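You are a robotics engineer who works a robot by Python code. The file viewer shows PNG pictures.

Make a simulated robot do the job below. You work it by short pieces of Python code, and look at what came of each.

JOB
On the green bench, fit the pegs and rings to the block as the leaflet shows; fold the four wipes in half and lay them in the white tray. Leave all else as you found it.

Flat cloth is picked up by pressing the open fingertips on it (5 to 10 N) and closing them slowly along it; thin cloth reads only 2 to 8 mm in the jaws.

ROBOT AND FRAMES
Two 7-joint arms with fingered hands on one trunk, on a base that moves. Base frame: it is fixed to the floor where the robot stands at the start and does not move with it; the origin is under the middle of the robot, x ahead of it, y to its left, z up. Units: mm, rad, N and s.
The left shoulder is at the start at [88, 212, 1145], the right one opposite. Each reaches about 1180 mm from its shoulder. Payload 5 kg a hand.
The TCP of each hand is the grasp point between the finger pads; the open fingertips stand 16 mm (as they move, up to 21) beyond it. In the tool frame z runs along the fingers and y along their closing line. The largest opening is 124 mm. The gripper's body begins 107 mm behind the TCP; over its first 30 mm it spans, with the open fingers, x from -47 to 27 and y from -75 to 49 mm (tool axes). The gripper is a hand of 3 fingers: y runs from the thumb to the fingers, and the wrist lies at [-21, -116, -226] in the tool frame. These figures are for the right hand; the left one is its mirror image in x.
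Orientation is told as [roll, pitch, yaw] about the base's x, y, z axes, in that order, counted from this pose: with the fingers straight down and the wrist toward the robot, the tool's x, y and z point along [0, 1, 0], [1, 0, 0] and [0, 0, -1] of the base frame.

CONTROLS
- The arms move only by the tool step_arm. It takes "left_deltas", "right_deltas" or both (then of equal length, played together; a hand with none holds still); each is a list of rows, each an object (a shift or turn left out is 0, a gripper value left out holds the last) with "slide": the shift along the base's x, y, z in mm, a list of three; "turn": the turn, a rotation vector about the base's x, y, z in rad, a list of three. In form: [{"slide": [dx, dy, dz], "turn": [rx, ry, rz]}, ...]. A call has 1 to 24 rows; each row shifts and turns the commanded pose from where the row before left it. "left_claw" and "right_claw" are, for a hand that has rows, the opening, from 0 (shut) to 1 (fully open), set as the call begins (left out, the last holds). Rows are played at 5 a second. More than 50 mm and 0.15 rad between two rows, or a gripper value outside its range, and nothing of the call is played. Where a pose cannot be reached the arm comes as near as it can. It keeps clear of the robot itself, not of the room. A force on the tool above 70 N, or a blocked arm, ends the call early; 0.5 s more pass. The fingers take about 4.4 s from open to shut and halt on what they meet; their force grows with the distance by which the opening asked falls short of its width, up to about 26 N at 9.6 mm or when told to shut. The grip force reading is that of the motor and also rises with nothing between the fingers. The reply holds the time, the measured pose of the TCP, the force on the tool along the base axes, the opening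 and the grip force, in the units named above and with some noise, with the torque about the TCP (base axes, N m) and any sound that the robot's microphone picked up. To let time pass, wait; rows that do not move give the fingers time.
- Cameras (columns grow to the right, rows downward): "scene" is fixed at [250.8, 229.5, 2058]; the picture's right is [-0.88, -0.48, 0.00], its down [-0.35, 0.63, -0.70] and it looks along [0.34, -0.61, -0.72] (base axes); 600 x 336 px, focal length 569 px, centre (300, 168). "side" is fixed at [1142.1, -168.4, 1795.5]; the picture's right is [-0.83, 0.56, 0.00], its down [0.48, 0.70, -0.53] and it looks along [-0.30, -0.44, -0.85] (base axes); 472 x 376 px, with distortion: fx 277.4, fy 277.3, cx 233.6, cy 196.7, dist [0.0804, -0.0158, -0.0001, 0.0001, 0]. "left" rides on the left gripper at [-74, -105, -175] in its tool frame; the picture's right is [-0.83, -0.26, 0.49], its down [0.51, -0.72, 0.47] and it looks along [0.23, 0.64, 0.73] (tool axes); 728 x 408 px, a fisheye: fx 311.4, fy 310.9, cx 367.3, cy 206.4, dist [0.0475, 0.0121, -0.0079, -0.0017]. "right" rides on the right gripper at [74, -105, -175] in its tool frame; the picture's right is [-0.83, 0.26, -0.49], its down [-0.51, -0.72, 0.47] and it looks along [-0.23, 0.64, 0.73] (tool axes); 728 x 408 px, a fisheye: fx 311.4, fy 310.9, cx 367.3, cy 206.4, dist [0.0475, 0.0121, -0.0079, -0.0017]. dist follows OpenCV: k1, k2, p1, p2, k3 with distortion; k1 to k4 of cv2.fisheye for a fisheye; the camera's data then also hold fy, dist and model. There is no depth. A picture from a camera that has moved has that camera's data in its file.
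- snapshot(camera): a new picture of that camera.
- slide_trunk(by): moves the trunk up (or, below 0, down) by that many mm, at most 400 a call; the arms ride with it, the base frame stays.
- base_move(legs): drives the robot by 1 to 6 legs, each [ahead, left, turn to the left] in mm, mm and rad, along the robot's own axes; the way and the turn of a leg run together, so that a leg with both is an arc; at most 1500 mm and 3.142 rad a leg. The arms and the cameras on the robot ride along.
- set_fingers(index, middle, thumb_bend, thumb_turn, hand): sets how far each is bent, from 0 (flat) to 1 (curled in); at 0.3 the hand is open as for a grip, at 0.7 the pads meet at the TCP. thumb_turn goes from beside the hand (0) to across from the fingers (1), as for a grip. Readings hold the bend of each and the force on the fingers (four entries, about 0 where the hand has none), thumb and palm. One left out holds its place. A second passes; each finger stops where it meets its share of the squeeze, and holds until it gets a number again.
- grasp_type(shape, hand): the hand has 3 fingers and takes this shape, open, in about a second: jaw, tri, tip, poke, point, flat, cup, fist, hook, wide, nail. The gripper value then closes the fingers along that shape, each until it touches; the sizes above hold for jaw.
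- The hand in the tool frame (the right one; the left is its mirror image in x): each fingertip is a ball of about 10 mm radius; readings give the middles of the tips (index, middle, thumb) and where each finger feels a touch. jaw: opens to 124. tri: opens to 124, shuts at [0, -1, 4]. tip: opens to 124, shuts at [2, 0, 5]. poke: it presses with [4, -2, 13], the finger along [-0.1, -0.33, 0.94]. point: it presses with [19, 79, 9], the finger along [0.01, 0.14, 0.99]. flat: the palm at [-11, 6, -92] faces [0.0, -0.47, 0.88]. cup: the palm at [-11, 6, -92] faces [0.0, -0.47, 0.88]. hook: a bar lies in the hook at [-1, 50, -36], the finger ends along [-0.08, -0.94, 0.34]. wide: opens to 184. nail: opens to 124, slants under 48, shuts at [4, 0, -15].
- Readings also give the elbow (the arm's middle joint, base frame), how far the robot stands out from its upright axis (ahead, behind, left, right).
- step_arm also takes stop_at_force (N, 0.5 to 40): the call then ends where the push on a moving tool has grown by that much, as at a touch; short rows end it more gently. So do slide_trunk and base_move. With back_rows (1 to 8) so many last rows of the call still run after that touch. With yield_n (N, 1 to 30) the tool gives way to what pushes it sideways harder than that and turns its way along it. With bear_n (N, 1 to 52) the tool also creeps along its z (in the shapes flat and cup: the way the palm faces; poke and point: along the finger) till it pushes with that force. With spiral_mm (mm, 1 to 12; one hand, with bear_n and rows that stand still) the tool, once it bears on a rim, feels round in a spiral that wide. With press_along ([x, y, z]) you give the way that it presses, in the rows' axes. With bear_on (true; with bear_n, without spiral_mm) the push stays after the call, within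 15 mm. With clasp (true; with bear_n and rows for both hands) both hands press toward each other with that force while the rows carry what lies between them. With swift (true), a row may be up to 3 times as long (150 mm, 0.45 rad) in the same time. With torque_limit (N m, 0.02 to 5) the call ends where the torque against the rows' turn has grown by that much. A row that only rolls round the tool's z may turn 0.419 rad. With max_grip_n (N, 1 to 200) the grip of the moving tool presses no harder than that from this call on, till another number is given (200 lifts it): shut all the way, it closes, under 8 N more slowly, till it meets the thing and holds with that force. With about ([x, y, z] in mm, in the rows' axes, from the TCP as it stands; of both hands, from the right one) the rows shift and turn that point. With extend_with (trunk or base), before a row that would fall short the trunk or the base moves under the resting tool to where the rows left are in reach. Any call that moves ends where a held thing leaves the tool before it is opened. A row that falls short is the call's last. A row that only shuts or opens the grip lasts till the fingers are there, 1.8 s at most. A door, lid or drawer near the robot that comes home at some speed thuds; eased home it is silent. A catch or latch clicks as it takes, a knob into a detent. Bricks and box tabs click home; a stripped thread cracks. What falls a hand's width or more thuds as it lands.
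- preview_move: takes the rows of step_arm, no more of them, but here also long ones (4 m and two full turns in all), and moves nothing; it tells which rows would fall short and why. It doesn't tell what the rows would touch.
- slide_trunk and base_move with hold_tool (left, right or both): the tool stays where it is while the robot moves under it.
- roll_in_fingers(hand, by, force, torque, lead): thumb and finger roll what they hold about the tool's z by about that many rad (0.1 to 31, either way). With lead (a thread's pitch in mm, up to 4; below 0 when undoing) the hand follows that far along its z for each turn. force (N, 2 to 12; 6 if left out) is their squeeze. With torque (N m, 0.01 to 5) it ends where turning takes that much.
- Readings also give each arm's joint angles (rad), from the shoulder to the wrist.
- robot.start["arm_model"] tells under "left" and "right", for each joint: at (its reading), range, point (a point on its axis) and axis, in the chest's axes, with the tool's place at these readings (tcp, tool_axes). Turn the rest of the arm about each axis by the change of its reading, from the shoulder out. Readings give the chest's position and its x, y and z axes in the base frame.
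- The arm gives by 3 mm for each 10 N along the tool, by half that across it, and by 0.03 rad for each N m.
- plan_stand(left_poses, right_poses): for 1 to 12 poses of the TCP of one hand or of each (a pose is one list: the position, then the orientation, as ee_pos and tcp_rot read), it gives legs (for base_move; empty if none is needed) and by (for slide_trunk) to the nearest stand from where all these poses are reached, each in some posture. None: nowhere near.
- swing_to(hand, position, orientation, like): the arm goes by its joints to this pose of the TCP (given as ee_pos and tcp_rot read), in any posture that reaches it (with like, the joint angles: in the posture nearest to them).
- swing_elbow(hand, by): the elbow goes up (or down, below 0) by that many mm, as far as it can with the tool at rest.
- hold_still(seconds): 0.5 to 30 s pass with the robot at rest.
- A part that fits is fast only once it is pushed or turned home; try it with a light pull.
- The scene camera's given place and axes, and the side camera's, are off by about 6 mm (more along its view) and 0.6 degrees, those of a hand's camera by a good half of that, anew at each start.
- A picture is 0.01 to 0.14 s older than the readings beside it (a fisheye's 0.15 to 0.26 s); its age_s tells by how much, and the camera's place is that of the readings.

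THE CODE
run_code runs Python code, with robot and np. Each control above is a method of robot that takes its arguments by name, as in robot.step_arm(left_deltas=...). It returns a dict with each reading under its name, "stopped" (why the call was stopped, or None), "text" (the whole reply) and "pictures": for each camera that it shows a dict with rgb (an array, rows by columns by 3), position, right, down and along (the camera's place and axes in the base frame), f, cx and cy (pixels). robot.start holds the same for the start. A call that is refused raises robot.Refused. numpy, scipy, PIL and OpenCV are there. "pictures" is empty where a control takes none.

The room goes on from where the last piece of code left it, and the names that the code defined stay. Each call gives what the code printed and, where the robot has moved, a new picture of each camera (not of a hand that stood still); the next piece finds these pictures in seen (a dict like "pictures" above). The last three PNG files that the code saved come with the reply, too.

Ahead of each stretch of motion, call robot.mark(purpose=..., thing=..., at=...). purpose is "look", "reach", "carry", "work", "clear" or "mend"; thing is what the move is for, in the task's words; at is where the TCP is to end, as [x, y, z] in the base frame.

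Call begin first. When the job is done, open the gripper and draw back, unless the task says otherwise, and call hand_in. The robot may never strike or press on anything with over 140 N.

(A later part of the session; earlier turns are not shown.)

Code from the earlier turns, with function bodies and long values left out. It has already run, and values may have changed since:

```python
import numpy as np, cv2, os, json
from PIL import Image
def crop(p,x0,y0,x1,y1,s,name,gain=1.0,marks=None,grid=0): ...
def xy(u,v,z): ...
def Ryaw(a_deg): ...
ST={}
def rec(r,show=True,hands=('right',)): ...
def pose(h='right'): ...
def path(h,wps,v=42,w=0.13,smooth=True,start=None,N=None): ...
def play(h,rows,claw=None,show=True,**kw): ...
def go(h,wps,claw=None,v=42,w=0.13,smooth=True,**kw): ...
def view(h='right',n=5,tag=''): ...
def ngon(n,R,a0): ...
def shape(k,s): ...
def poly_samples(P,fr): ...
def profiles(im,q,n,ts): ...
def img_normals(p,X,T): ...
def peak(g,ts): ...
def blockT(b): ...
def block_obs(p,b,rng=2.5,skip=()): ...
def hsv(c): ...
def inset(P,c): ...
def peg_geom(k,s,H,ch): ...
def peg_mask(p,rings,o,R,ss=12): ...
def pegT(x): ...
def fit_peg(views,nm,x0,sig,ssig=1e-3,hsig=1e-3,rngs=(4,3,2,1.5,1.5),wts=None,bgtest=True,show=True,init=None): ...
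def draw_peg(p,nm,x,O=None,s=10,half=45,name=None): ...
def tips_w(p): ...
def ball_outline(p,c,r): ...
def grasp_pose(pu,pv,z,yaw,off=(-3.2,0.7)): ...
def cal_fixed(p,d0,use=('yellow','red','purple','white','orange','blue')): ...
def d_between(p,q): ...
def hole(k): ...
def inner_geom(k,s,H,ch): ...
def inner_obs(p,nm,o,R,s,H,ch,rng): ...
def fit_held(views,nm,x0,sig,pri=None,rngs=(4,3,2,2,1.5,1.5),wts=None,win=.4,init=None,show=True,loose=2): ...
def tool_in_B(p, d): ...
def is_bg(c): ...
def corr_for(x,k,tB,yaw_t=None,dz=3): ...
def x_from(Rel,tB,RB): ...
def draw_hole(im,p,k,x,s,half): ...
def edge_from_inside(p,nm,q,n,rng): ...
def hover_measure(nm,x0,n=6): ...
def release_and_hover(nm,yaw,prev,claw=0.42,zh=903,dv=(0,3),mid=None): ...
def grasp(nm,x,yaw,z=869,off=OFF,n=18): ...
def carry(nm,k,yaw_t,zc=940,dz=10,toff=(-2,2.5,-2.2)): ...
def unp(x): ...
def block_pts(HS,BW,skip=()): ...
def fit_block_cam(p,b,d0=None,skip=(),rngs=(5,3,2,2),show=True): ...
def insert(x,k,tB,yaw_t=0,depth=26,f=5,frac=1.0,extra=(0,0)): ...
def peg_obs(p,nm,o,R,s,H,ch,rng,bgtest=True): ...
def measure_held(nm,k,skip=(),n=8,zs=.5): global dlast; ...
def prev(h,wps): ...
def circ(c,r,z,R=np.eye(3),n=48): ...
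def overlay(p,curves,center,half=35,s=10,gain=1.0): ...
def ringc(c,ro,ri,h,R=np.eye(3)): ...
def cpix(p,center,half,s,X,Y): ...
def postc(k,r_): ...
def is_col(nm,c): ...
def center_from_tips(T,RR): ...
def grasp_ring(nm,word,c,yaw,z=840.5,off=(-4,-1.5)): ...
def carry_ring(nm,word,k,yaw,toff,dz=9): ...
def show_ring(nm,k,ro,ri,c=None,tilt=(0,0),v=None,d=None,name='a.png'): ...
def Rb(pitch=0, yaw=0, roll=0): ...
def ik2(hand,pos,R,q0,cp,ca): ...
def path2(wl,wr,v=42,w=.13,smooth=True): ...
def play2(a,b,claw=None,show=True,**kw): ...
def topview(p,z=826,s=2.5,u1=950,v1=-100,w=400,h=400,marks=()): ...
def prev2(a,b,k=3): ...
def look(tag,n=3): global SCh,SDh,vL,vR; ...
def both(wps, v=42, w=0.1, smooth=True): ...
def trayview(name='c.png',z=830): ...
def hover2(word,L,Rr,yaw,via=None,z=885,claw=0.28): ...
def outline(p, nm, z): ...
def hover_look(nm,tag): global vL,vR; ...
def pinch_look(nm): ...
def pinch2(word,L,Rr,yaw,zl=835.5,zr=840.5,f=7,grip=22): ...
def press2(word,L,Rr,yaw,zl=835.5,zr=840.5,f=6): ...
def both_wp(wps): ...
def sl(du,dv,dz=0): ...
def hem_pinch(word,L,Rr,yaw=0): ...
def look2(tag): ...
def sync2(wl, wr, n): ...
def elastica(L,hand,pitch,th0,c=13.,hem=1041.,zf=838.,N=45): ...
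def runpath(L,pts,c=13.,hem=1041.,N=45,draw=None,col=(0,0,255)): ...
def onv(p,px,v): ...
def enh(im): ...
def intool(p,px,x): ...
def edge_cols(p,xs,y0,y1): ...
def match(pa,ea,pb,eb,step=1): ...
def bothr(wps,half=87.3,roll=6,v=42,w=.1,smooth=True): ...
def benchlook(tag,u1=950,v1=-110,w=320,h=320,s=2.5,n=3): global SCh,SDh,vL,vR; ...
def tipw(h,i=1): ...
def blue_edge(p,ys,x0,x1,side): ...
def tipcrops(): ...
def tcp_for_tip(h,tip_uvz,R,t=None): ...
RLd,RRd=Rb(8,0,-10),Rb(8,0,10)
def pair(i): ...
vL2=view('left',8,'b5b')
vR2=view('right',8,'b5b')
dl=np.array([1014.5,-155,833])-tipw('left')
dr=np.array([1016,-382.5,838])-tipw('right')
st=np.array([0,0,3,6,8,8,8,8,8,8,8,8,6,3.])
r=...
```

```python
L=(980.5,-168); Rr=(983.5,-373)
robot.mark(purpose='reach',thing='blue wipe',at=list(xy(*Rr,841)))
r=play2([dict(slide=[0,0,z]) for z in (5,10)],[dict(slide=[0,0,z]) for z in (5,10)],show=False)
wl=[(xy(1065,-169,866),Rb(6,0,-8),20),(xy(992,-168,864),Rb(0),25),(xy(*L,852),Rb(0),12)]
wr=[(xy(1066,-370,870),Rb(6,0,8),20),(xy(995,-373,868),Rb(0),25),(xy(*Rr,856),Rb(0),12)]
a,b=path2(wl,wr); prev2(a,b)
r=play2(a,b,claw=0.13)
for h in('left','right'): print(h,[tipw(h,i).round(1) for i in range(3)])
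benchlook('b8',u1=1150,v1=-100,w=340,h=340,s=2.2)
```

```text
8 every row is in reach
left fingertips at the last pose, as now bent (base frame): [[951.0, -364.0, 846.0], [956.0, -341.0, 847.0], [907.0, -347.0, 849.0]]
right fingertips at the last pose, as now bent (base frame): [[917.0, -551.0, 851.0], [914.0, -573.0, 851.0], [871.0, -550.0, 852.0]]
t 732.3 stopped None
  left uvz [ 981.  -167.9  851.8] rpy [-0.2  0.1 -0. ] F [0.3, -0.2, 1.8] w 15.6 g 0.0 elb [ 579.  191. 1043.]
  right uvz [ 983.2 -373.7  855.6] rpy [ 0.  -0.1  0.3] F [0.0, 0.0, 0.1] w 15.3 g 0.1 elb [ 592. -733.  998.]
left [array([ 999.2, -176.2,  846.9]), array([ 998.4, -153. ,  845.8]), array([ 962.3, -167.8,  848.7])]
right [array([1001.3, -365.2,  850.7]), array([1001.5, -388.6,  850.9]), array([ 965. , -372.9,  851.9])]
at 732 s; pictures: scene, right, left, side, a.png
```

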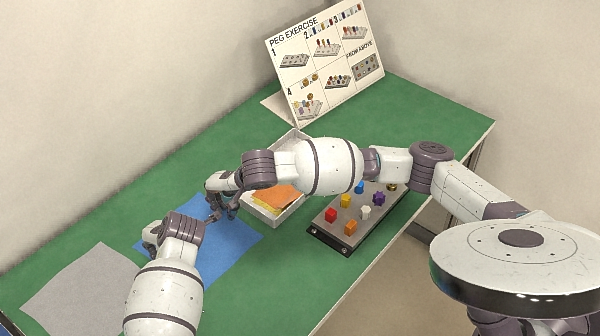

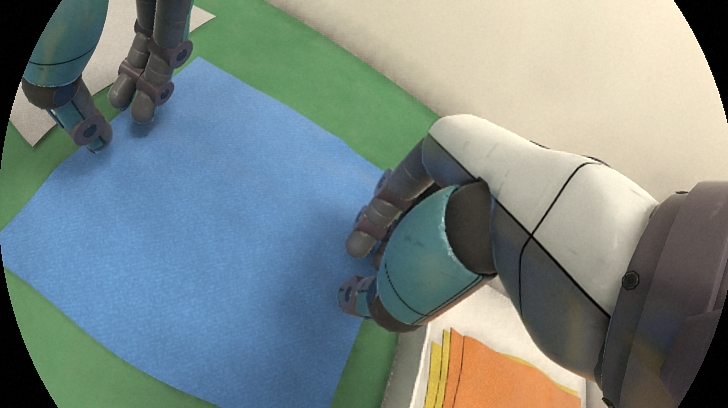

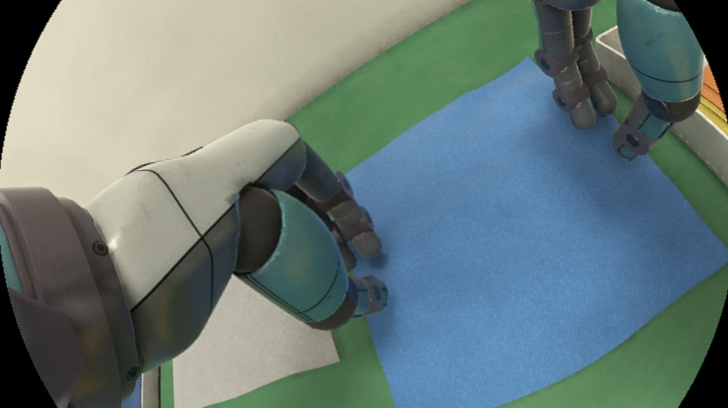

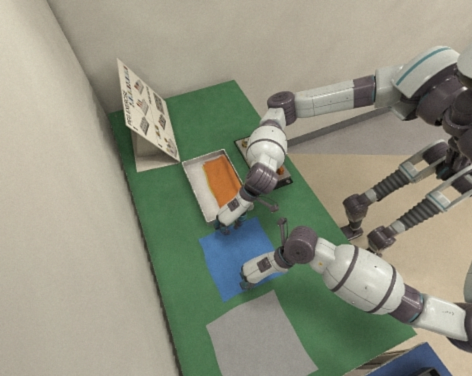

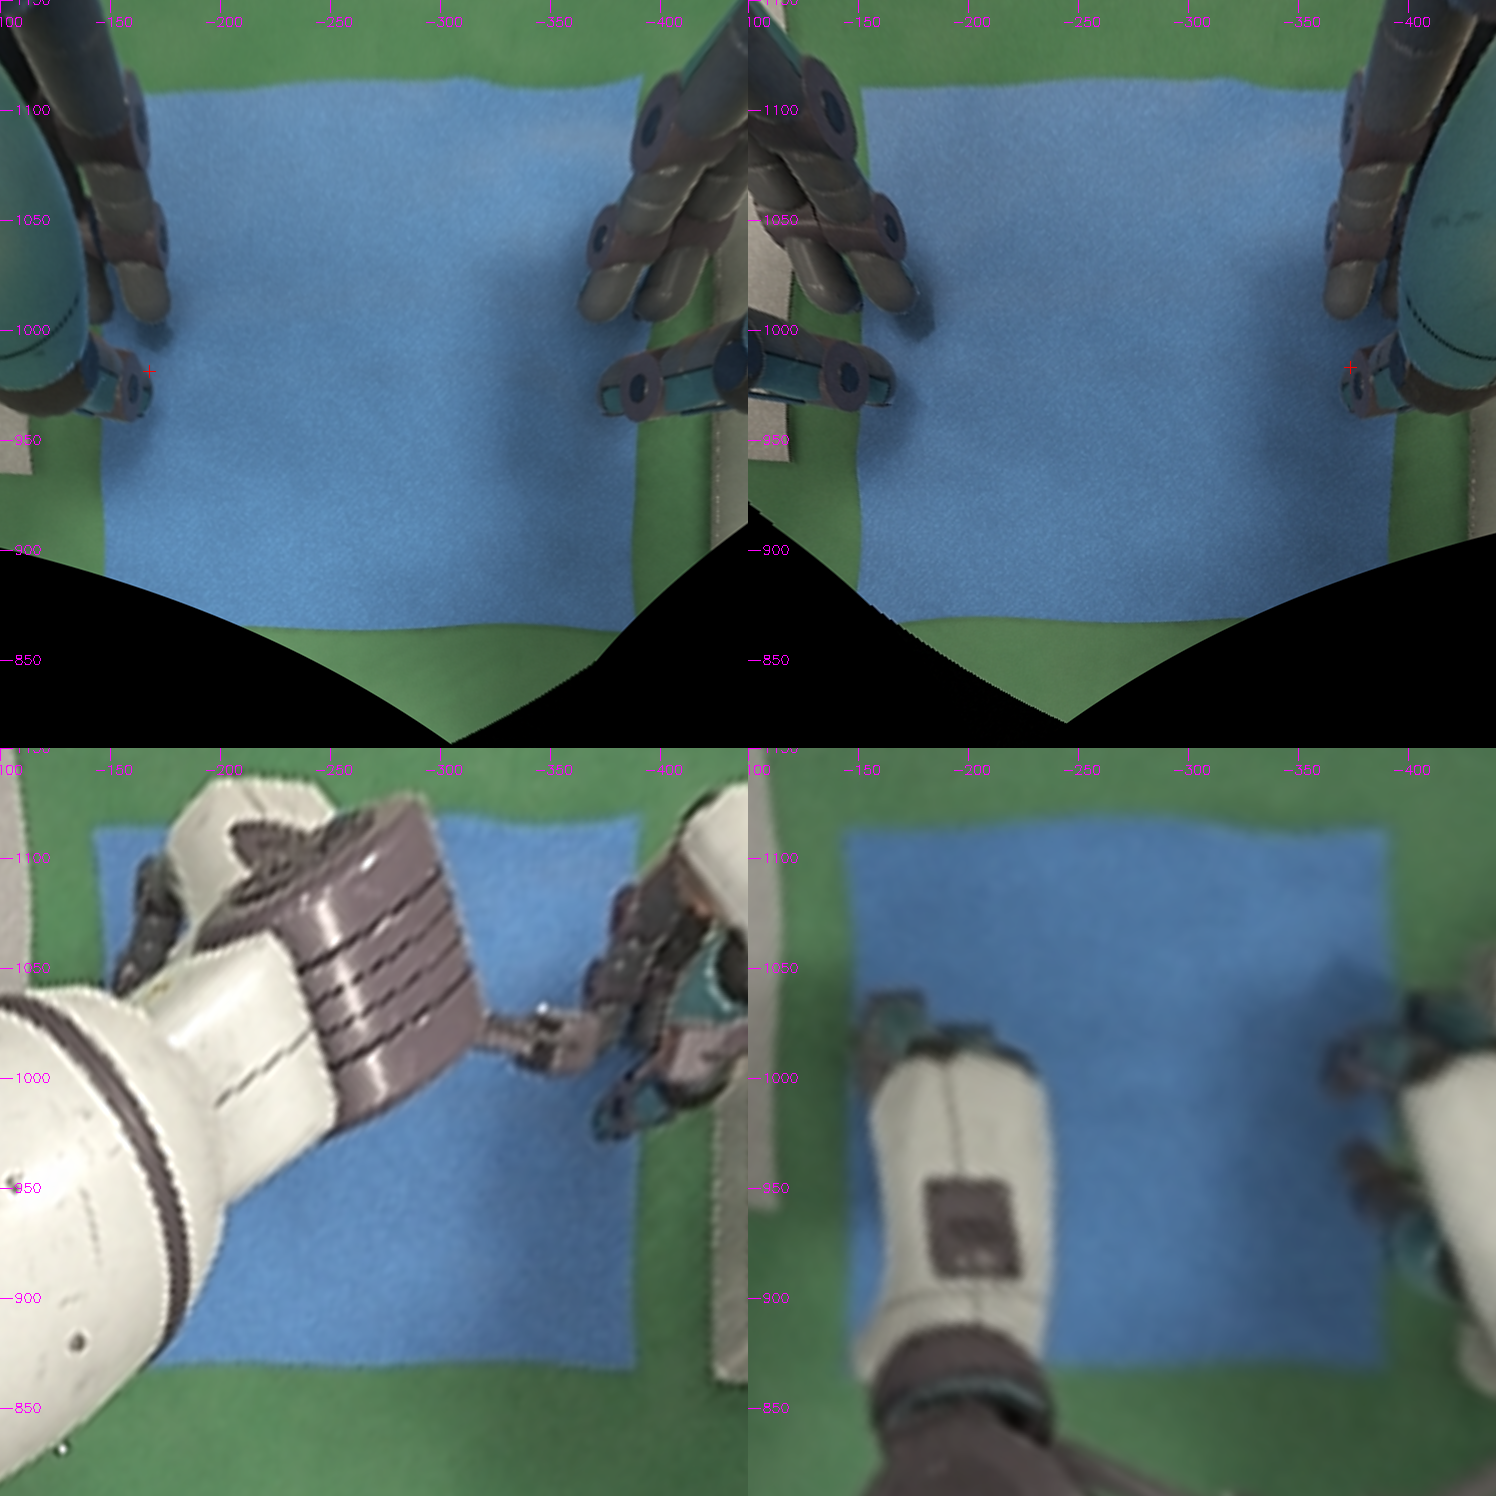

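```python
L=(984,-168.5); Rr=(987.5,-373)
robot.mark(purpose='work',thing='blue wipe',at=list(xy(*Rr,840)))
a,b=path2([(xy(*L,843),Rb(0),6),(xy(*L,837),Rb(0),4)],[(xy(*Rr,847.5),Rb(0),6),(xy(*Rr,841.5),Rb(0),4)],smooth=False)
r=play2(a,b,show=False)
r=play2([{}]*6,[{}]*6,bear_n=6)
for h in('left','right'): print(h,[tipw(h,i).round(1) for i in range(3)])
if min(r['left_contact_force'][2],r['right_contact_force'][2])>3:
    r=play2([{}]*5,[{}]*5,claw=0.0,bear_n=6,max_grip_n=22)
for h in('left','right'):
    t=np.array(r[h+'_fingertips']); print(t.tolist(),np.linalg.norm(t[0]-t[2]).round(1),np.linalg.norm(t[1]-t[2]).round(1))
benchlook('b9',u1=1150,v1=-100,w=340,h=340,s=2.2)
tipcrops()
```

```text
t 735.2 stopped None
  left uvz [ 983.5 -168.7  836. ] rpy [ 0.  -0.4 -0. ] F [0.6, -0.4, 6.2] w 15.6 g 0.1 elb [ 579.  188. 1036.]
  right uvz [ 987.8 -372.8  839.9] rpy [ 0.  -0.1 -0.3] F [0.3, 0.2, 5.8] w 16.8 g 0.0 elb [ 591. -729.  994.]
left [array([1001.7, -177. ,  831.2]), array([1001. , -153.8,  830.2]), array([ 964.8, -168.6,  832.8])]
right [array([1006. , -364.5,  835. ]), array([1006. , -387.9,  835.2]), array([ 969.9, -372.8,  836.6])]
t 737.7 stopped None
  left uvz [ 983.2 -169.4  834.9] rpy [ 0.  -0.4 -0.1] F [-0.4, -1.4, 5.8] w 0.0 g 22.4 elb [ 578.  188. 1035.]
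  right uvz [ 987.  -373.2  839.6] rpy [-0.2  0.2 -0.3] F [-2.0, -0.3, 6.1] w 0.0 g 21.9 elb [ 592. -728.  994.]
[[-7.7, 9.4, 3.5], [15.6, -1.0, 3.4], [0.1, -2.1, 2.7]] 13.9 15.6
[[8.9, 2.2, 4.2], [-15.3, 1.0, 4.0], [-3.0, -5.5, 4.5]] 14.2 13.9
at 738 s; pictures: scene, right, left, side, a.png, b.png
```

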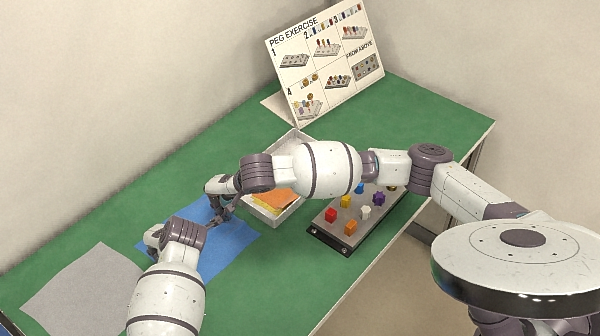

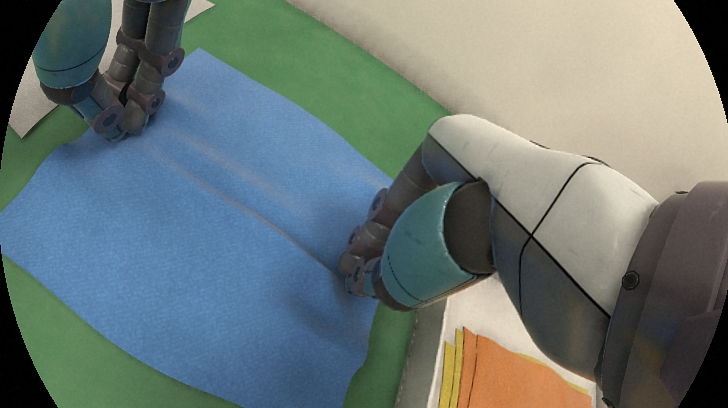

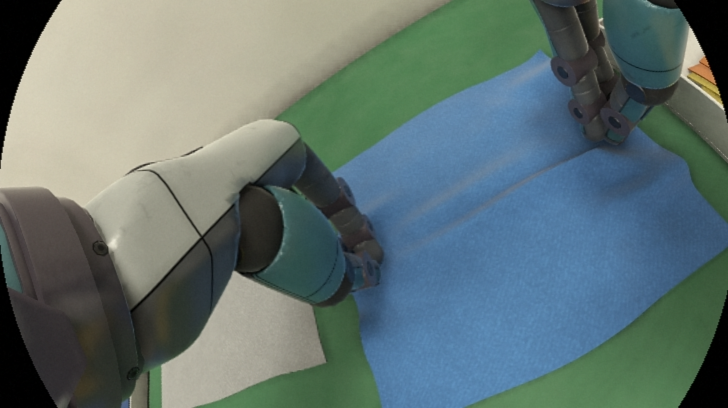

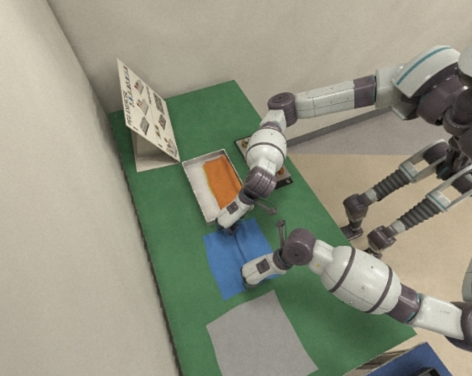

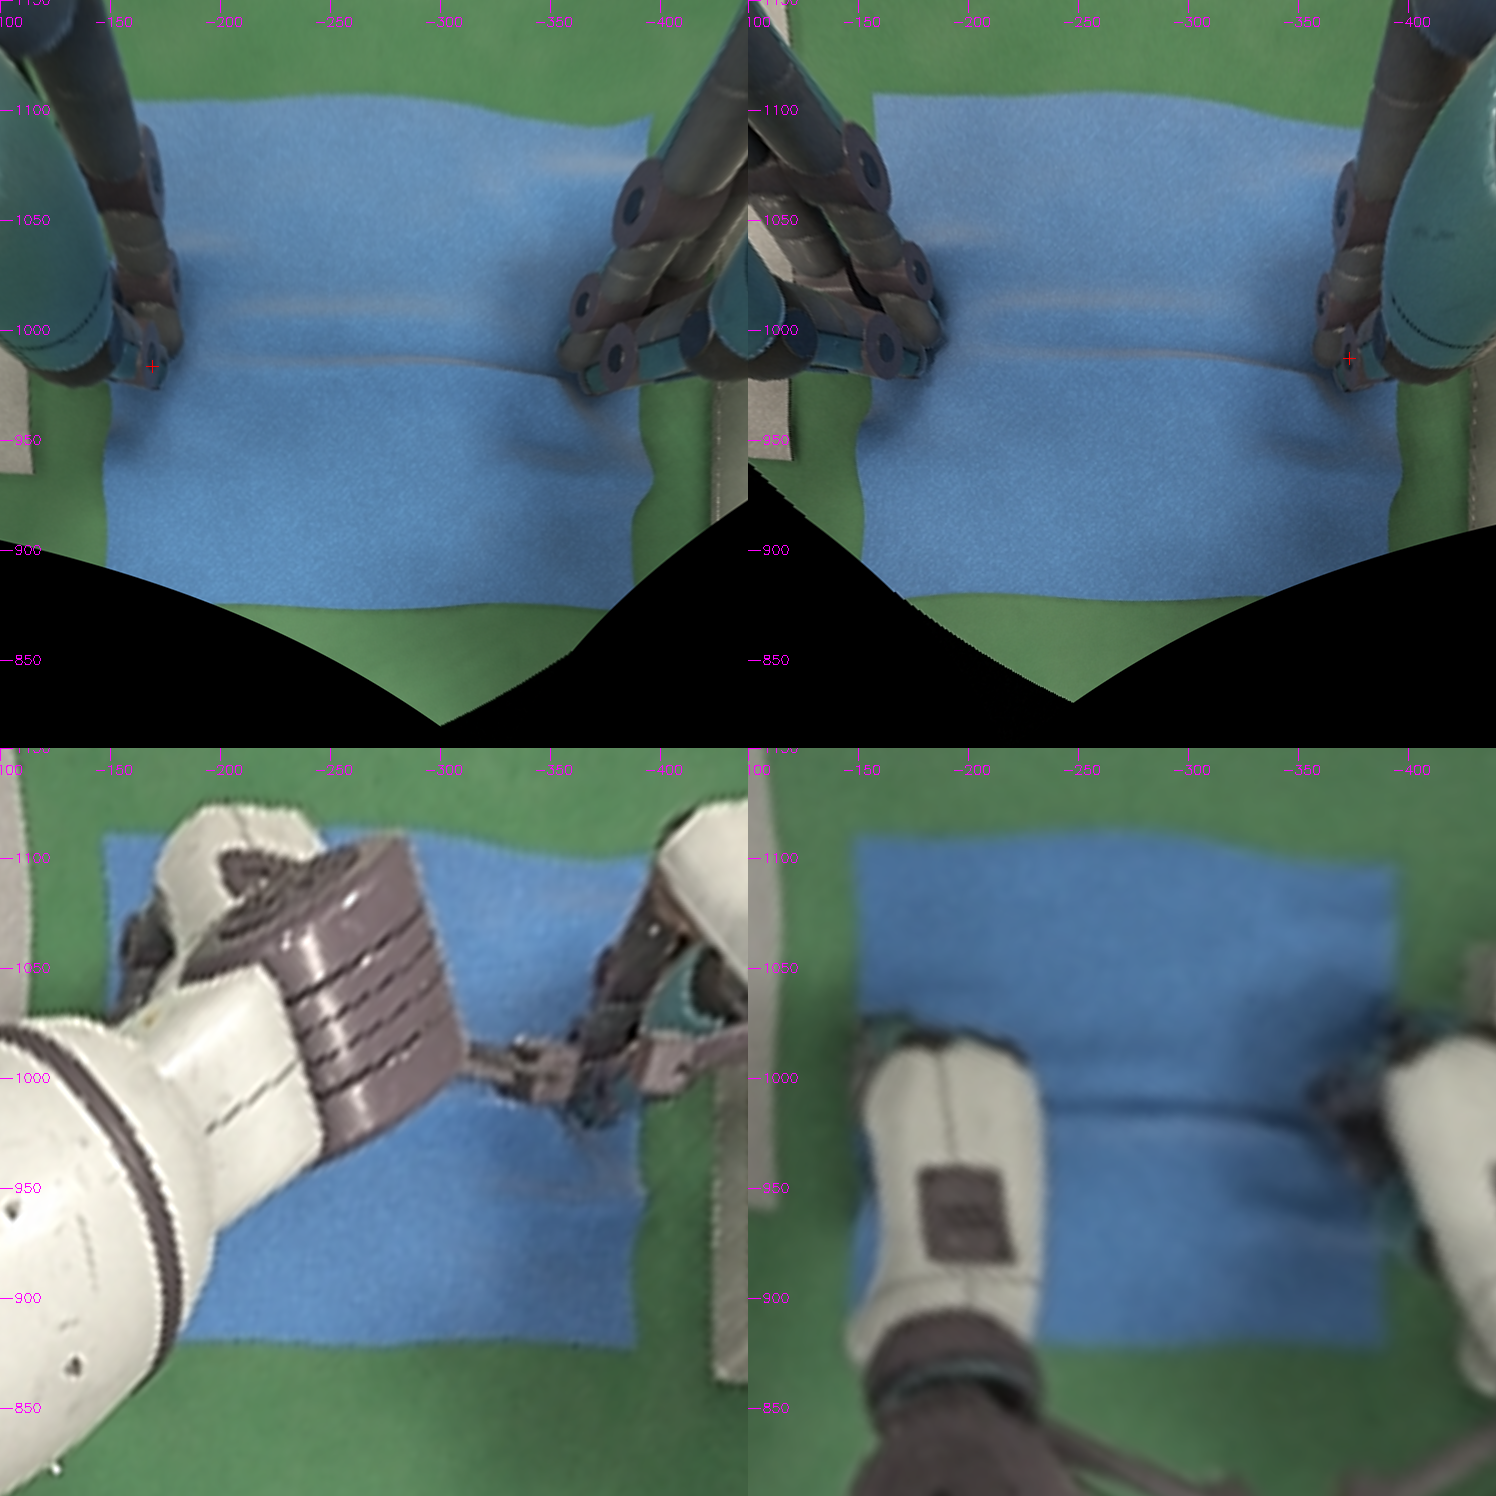

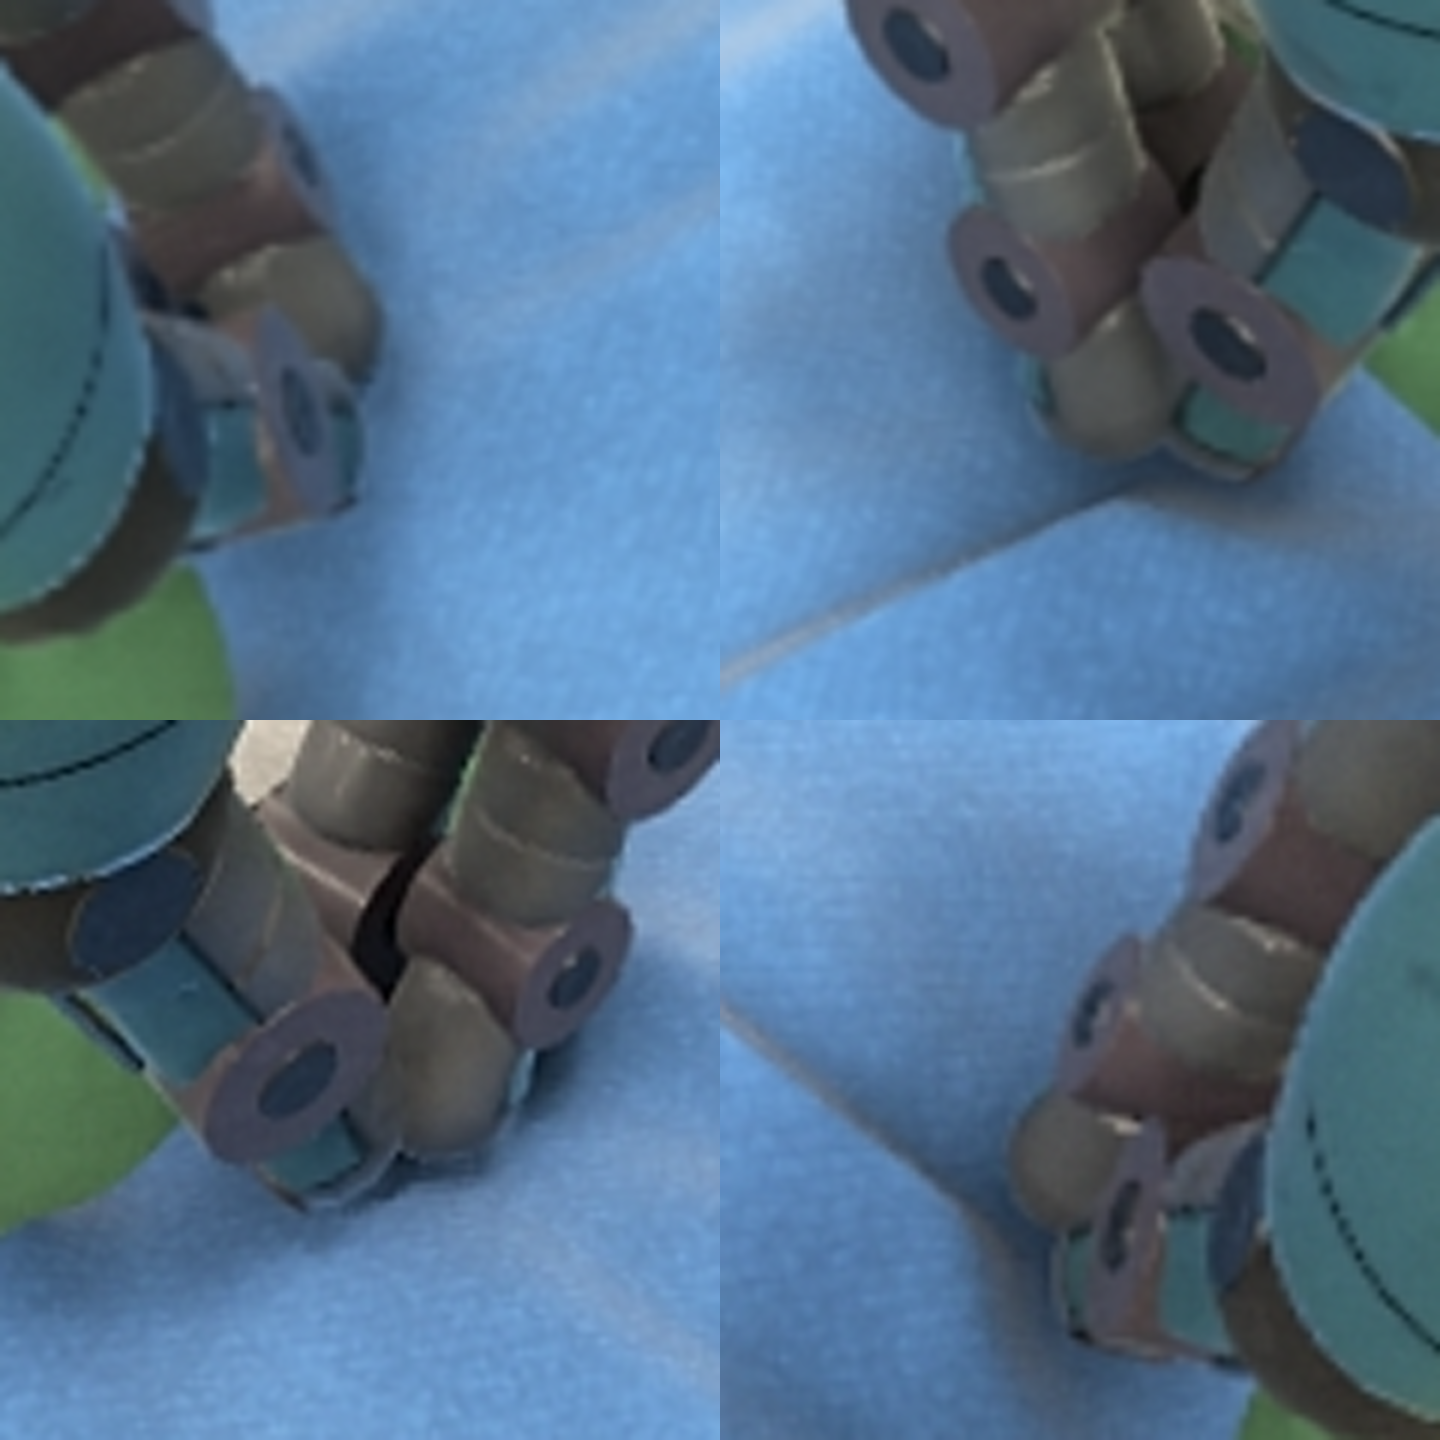

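```python
L=(989,-169); Rr=(984.5,-372)
robot.mark(purpose='mend',thing='blue wipe',at=list(xy(*Rr,853)))
r=play2([dict(slide=[0,0,z]) for z in (5,8)],[dict(slide=[0,0,z]) for z in (5,8)],show=False)
a,b=path2([(xy(*L,853),Rb(0),1.2)],[(xy(*Rr,857),Rb(0),1.2)],smooth=False)
a=a+[{}]*max(0,7-len(a)); b=b+[{}]*max(0,7-len(b))
r=rec(robot.step_arm(left_deltas=a,right_deltas=b,left_claw=0.38,right_claw=0.36),hands=('left','right'))
for h in('left','right'): print(h,[tipw(h,i).round(1) for i in range(3)])
benchlook('b10',u1=1150,v1=-100,w=340,h=340,s=2.2)
tipcrops()
```

```text
t 741.2 stopped None
  left uvz [ 989.7 -169.7  853.6] rpy [-0.2  0.1 -0. ] F [0.0, -0.3, 1.6] w 49.2 g 0.1 elb [ 583.  184. 1042.]
  right uvz [ 985.  -373.1  856.4] rpy [ 0.  -0.2  0.1] F [0.2, 0.2, -0.5] w 41.4 g 0.1 elb [ 592. -730.  999.]
left [array([1022.3, -177.4,  850. ]), array([1023.6, -153.1,  848.4]), array([ 954.4, -169.2,  850.8])]
right [array([1016.8, -365.4,  851.3]), array([1017. , -388.2,  851.6]), array([ 951. , -372.9,  852.3])]
at 741 s; pictures: scene, right, left, side, a.png, b.png
```

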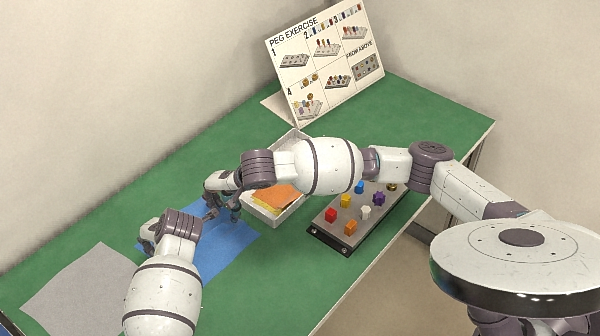

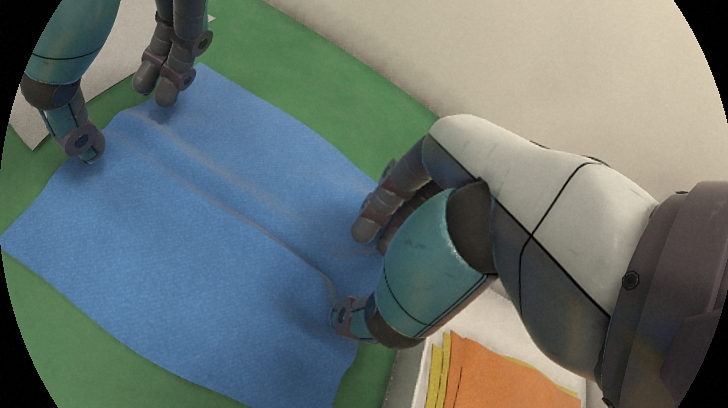

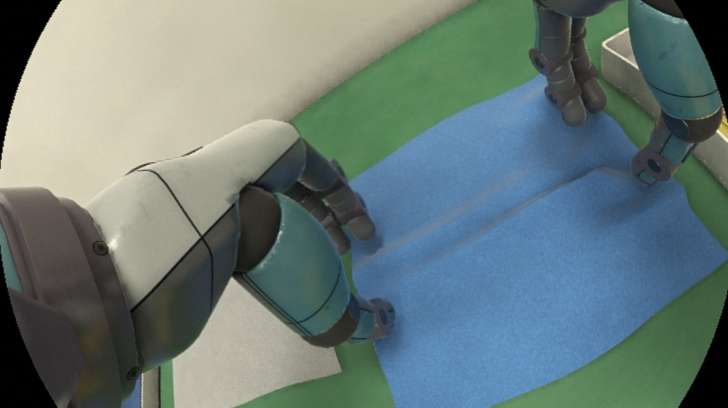

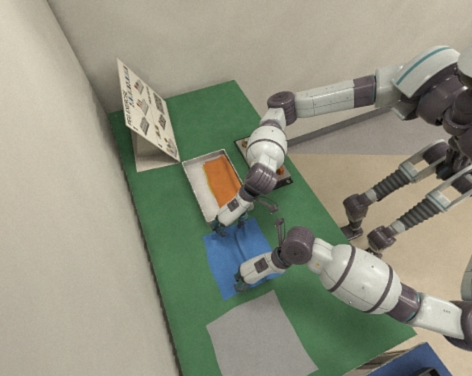

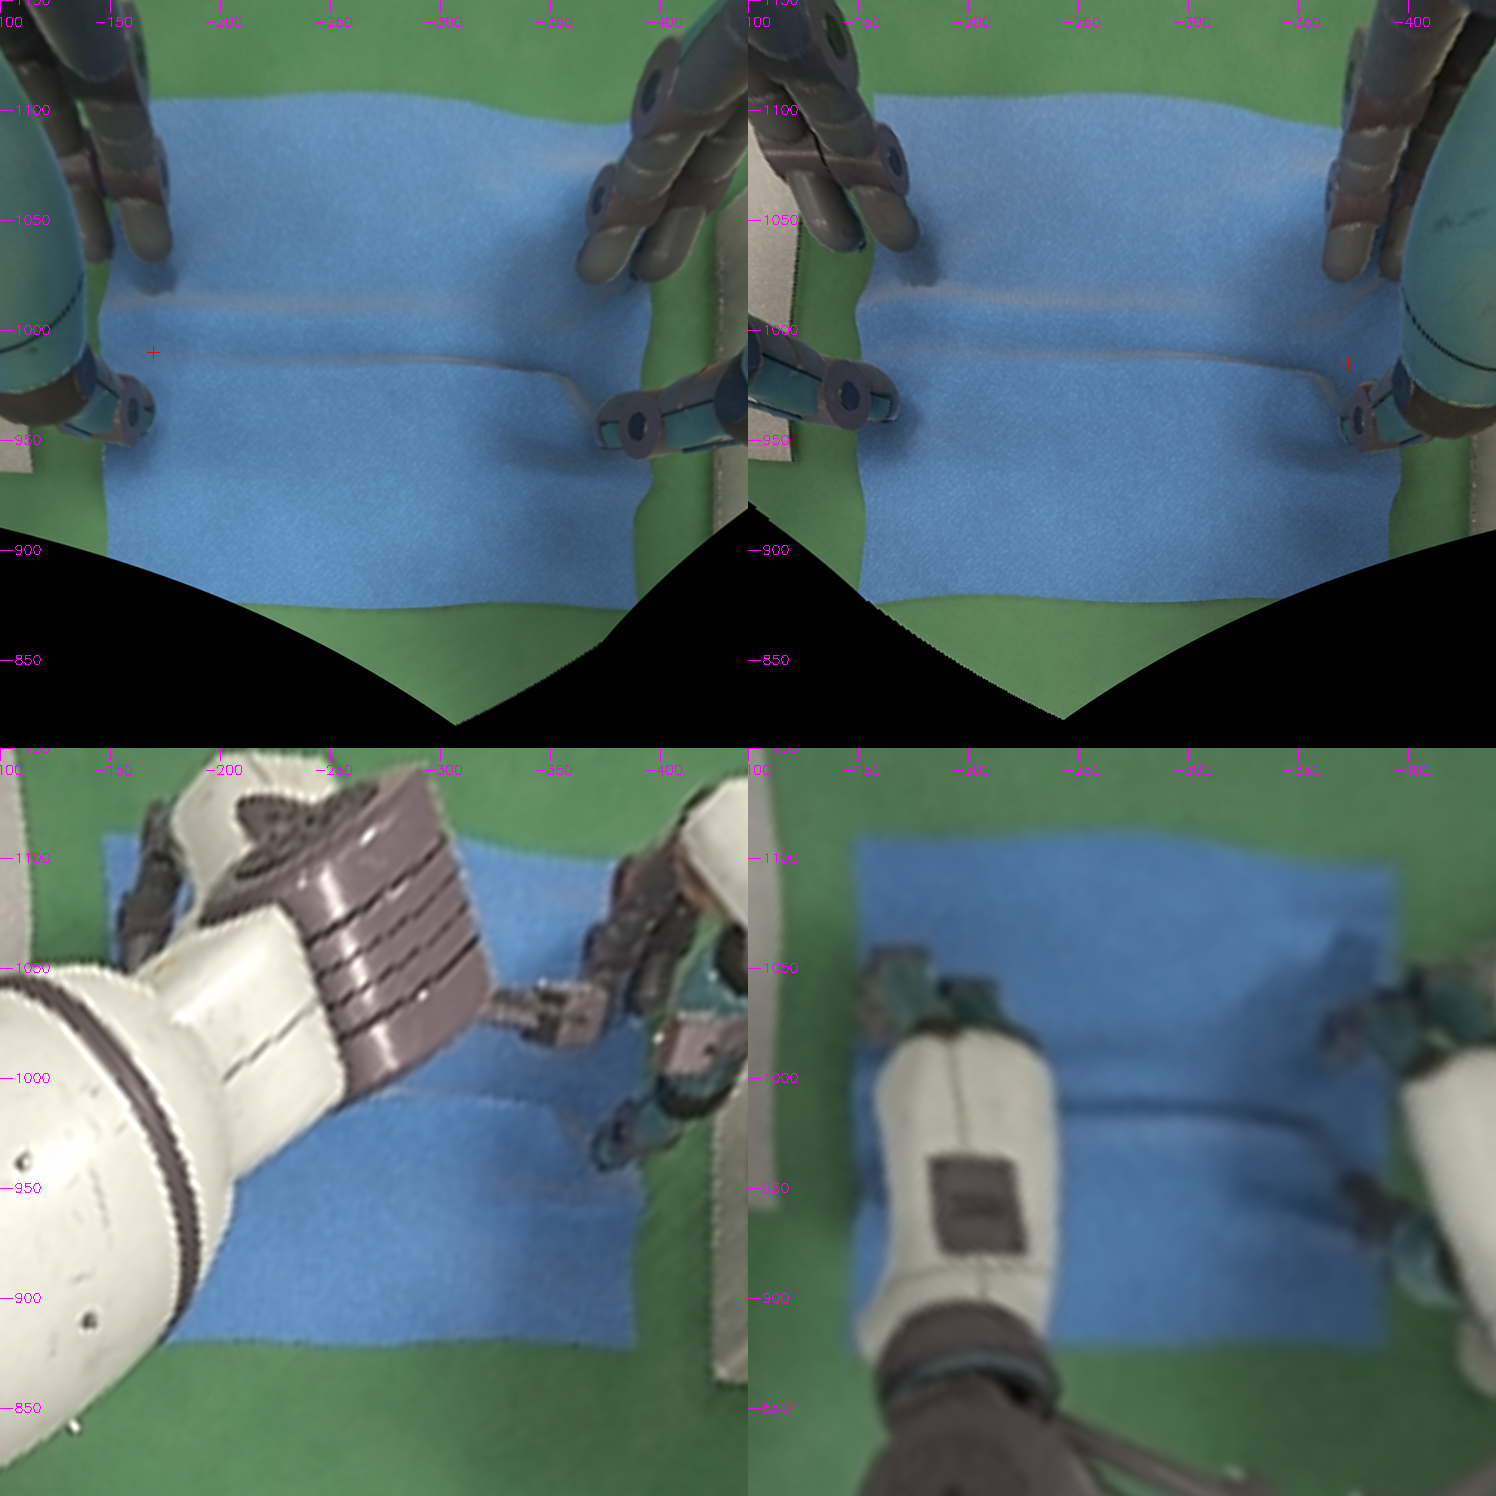

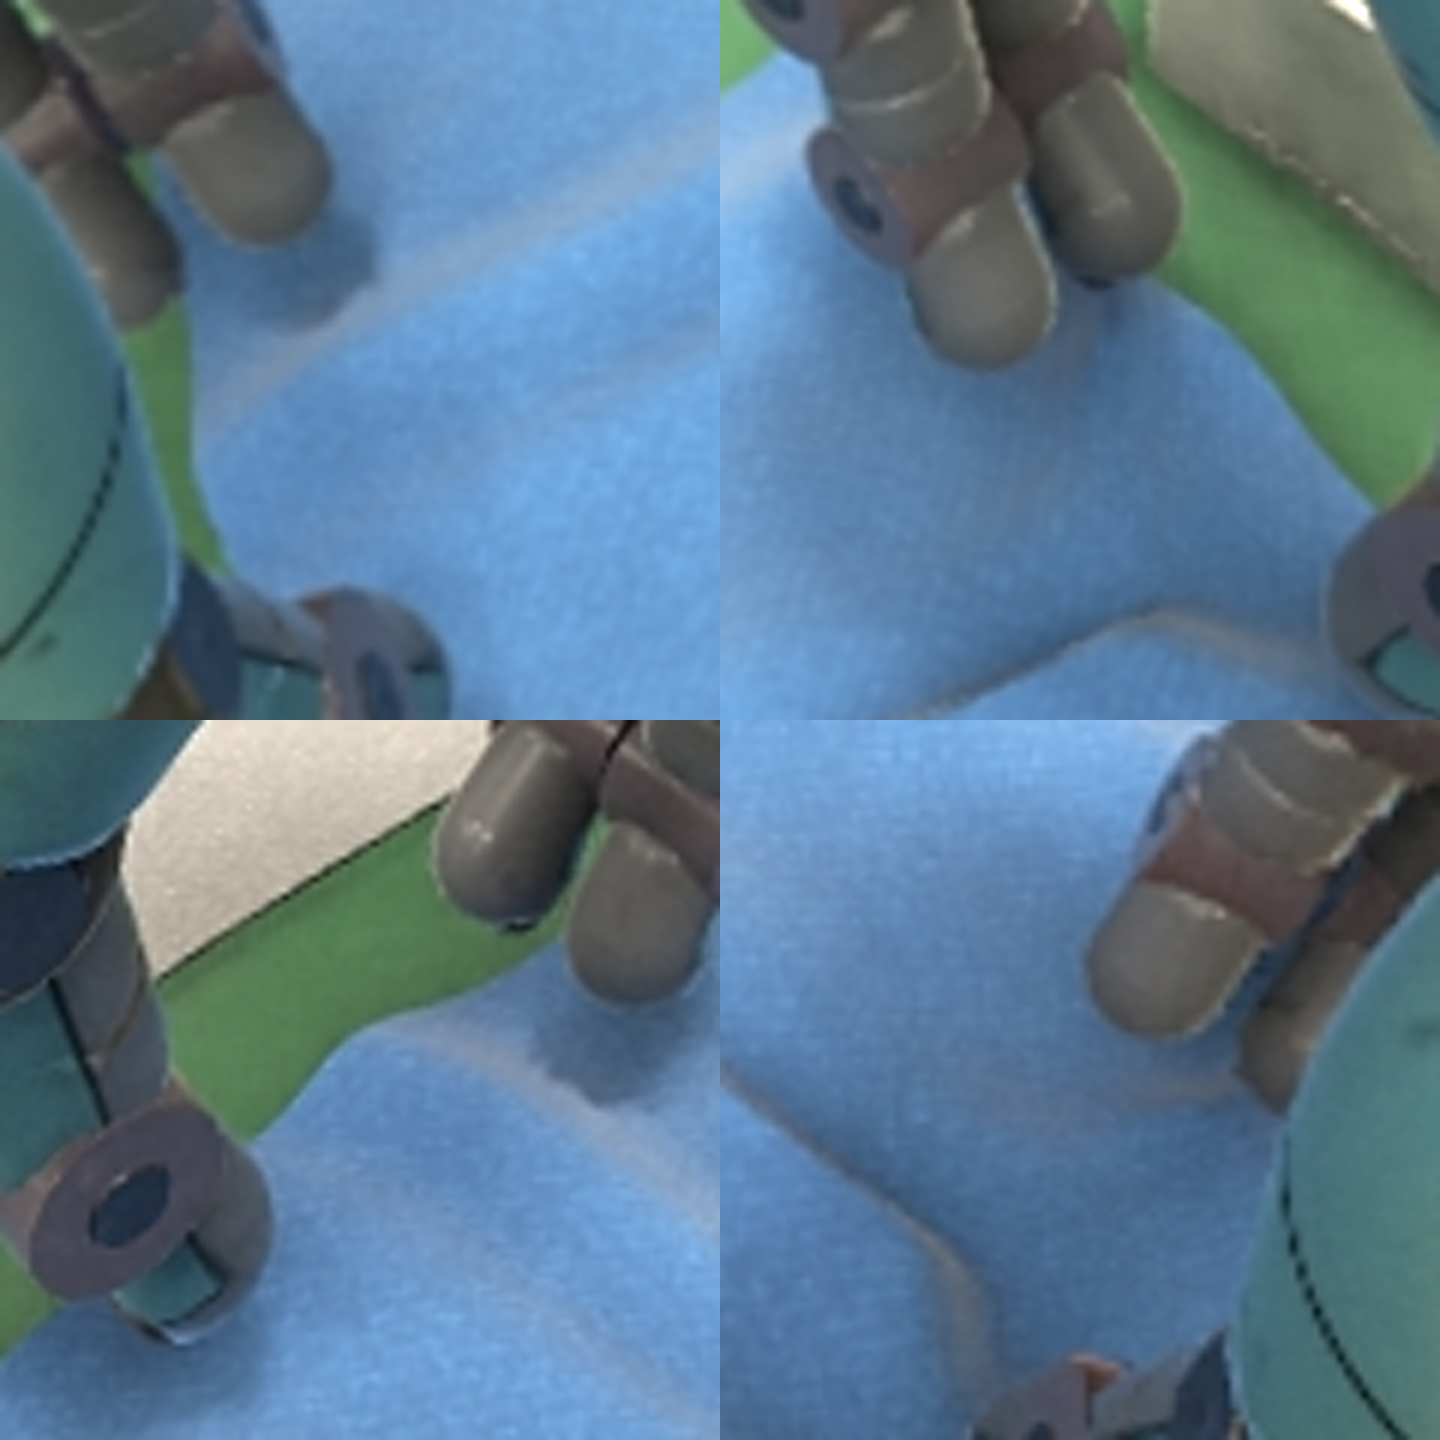

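```python
L=(989.5,-170); Rr=(983.5,-368.5)
robot.mark(purpose='work',thing='blue wipe',at=list(xy(*Rr,840)))
a,b=path2([(xy(*L,845),Rb(0),6),(xy(*L,838),Rb(0),4)],[(xy(*Rr,849),Rb(0),6),(xy(*Rr,842.5),Rb(0),4)],smooth=False)
r=play2(a,b,show=False)
r=play2([{}]*7,[{}]*7,bear_n=7.5)
for h in('left','right'): print(h,[tipw(h,i).round(1) for i in range(3)])
if min(r['left_contact_force'][2],r['right_contact_force'][2])>4:
    r=play2([{}]*10,[{}]*10,claw=0.0,bear_n=7.5,max_grip_n=22)
def tipd():
    for h in('left','right'):
        t=np.array(ST[h+'_fingertips']); print(h,t.tolist(),np.linalg.norm(t[0]-t[2]).round(1),np.linalg.norm(t[1]-t[2]).round(1))
tipd()
benchlook('b11',u1=1150,v1=-100,w=340,h=340,s=2.2)
tipcrops()
```

```text
t 744.3 stopped None
  left uvz [ 988.8 -169.4  835.9] rpy [ 0.1 -0.3 -0. ] F [0.2, -1.1, 5.7] w 43.2 g 0.6 elb [ 581.  183. 1032.]
  right uvz [ 983.  -367.8  840.2] rpy [ 0.  -0.3  0.1] F [0.6, -0.1, 9.0] w 44.4 g 0.1 elb [ 590. -727.  990.]
left [array([1020. , -177.5,  831. ]), array([1021.1, -154.6,  830.7]), array([ 957.6, -168.9,  831.6])]
right [array([1014.8, -360.1,  835.2]), array([1015.1, -382.9,  835.5]), array([ 949.5, -368.8,  835.6])]
t 748.1 stopped None
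  left uvz [ 988.8 -170.   836. ] rpy [ 0.  -0.5 -0. ] F [0.7, -1.0, 7.4] w 7.8 g 21.8 elb [ 580.  183. 1031.]
  right uvz [ 982.9 -367.9  840.1] rpy [ 0.1 -0.3  0.1] F [-0.3, -0.1, 7.6] w 0.0 g 22.3 elb [ 590. -727.  989.]
left [[-7.4, 13.4, 4.0], [14.3, 9.1, 3.0], [-1.4, -5.2, -0.2]] 20.0 21.5
right [[13.8, 0.6, 3.7], [-14.8, 4.4, 3.1], [0.0, -11.6, 1.2]] 18.6 21.9
at 748 s; pictures: scene, right, left, side, a.png, b.png
```

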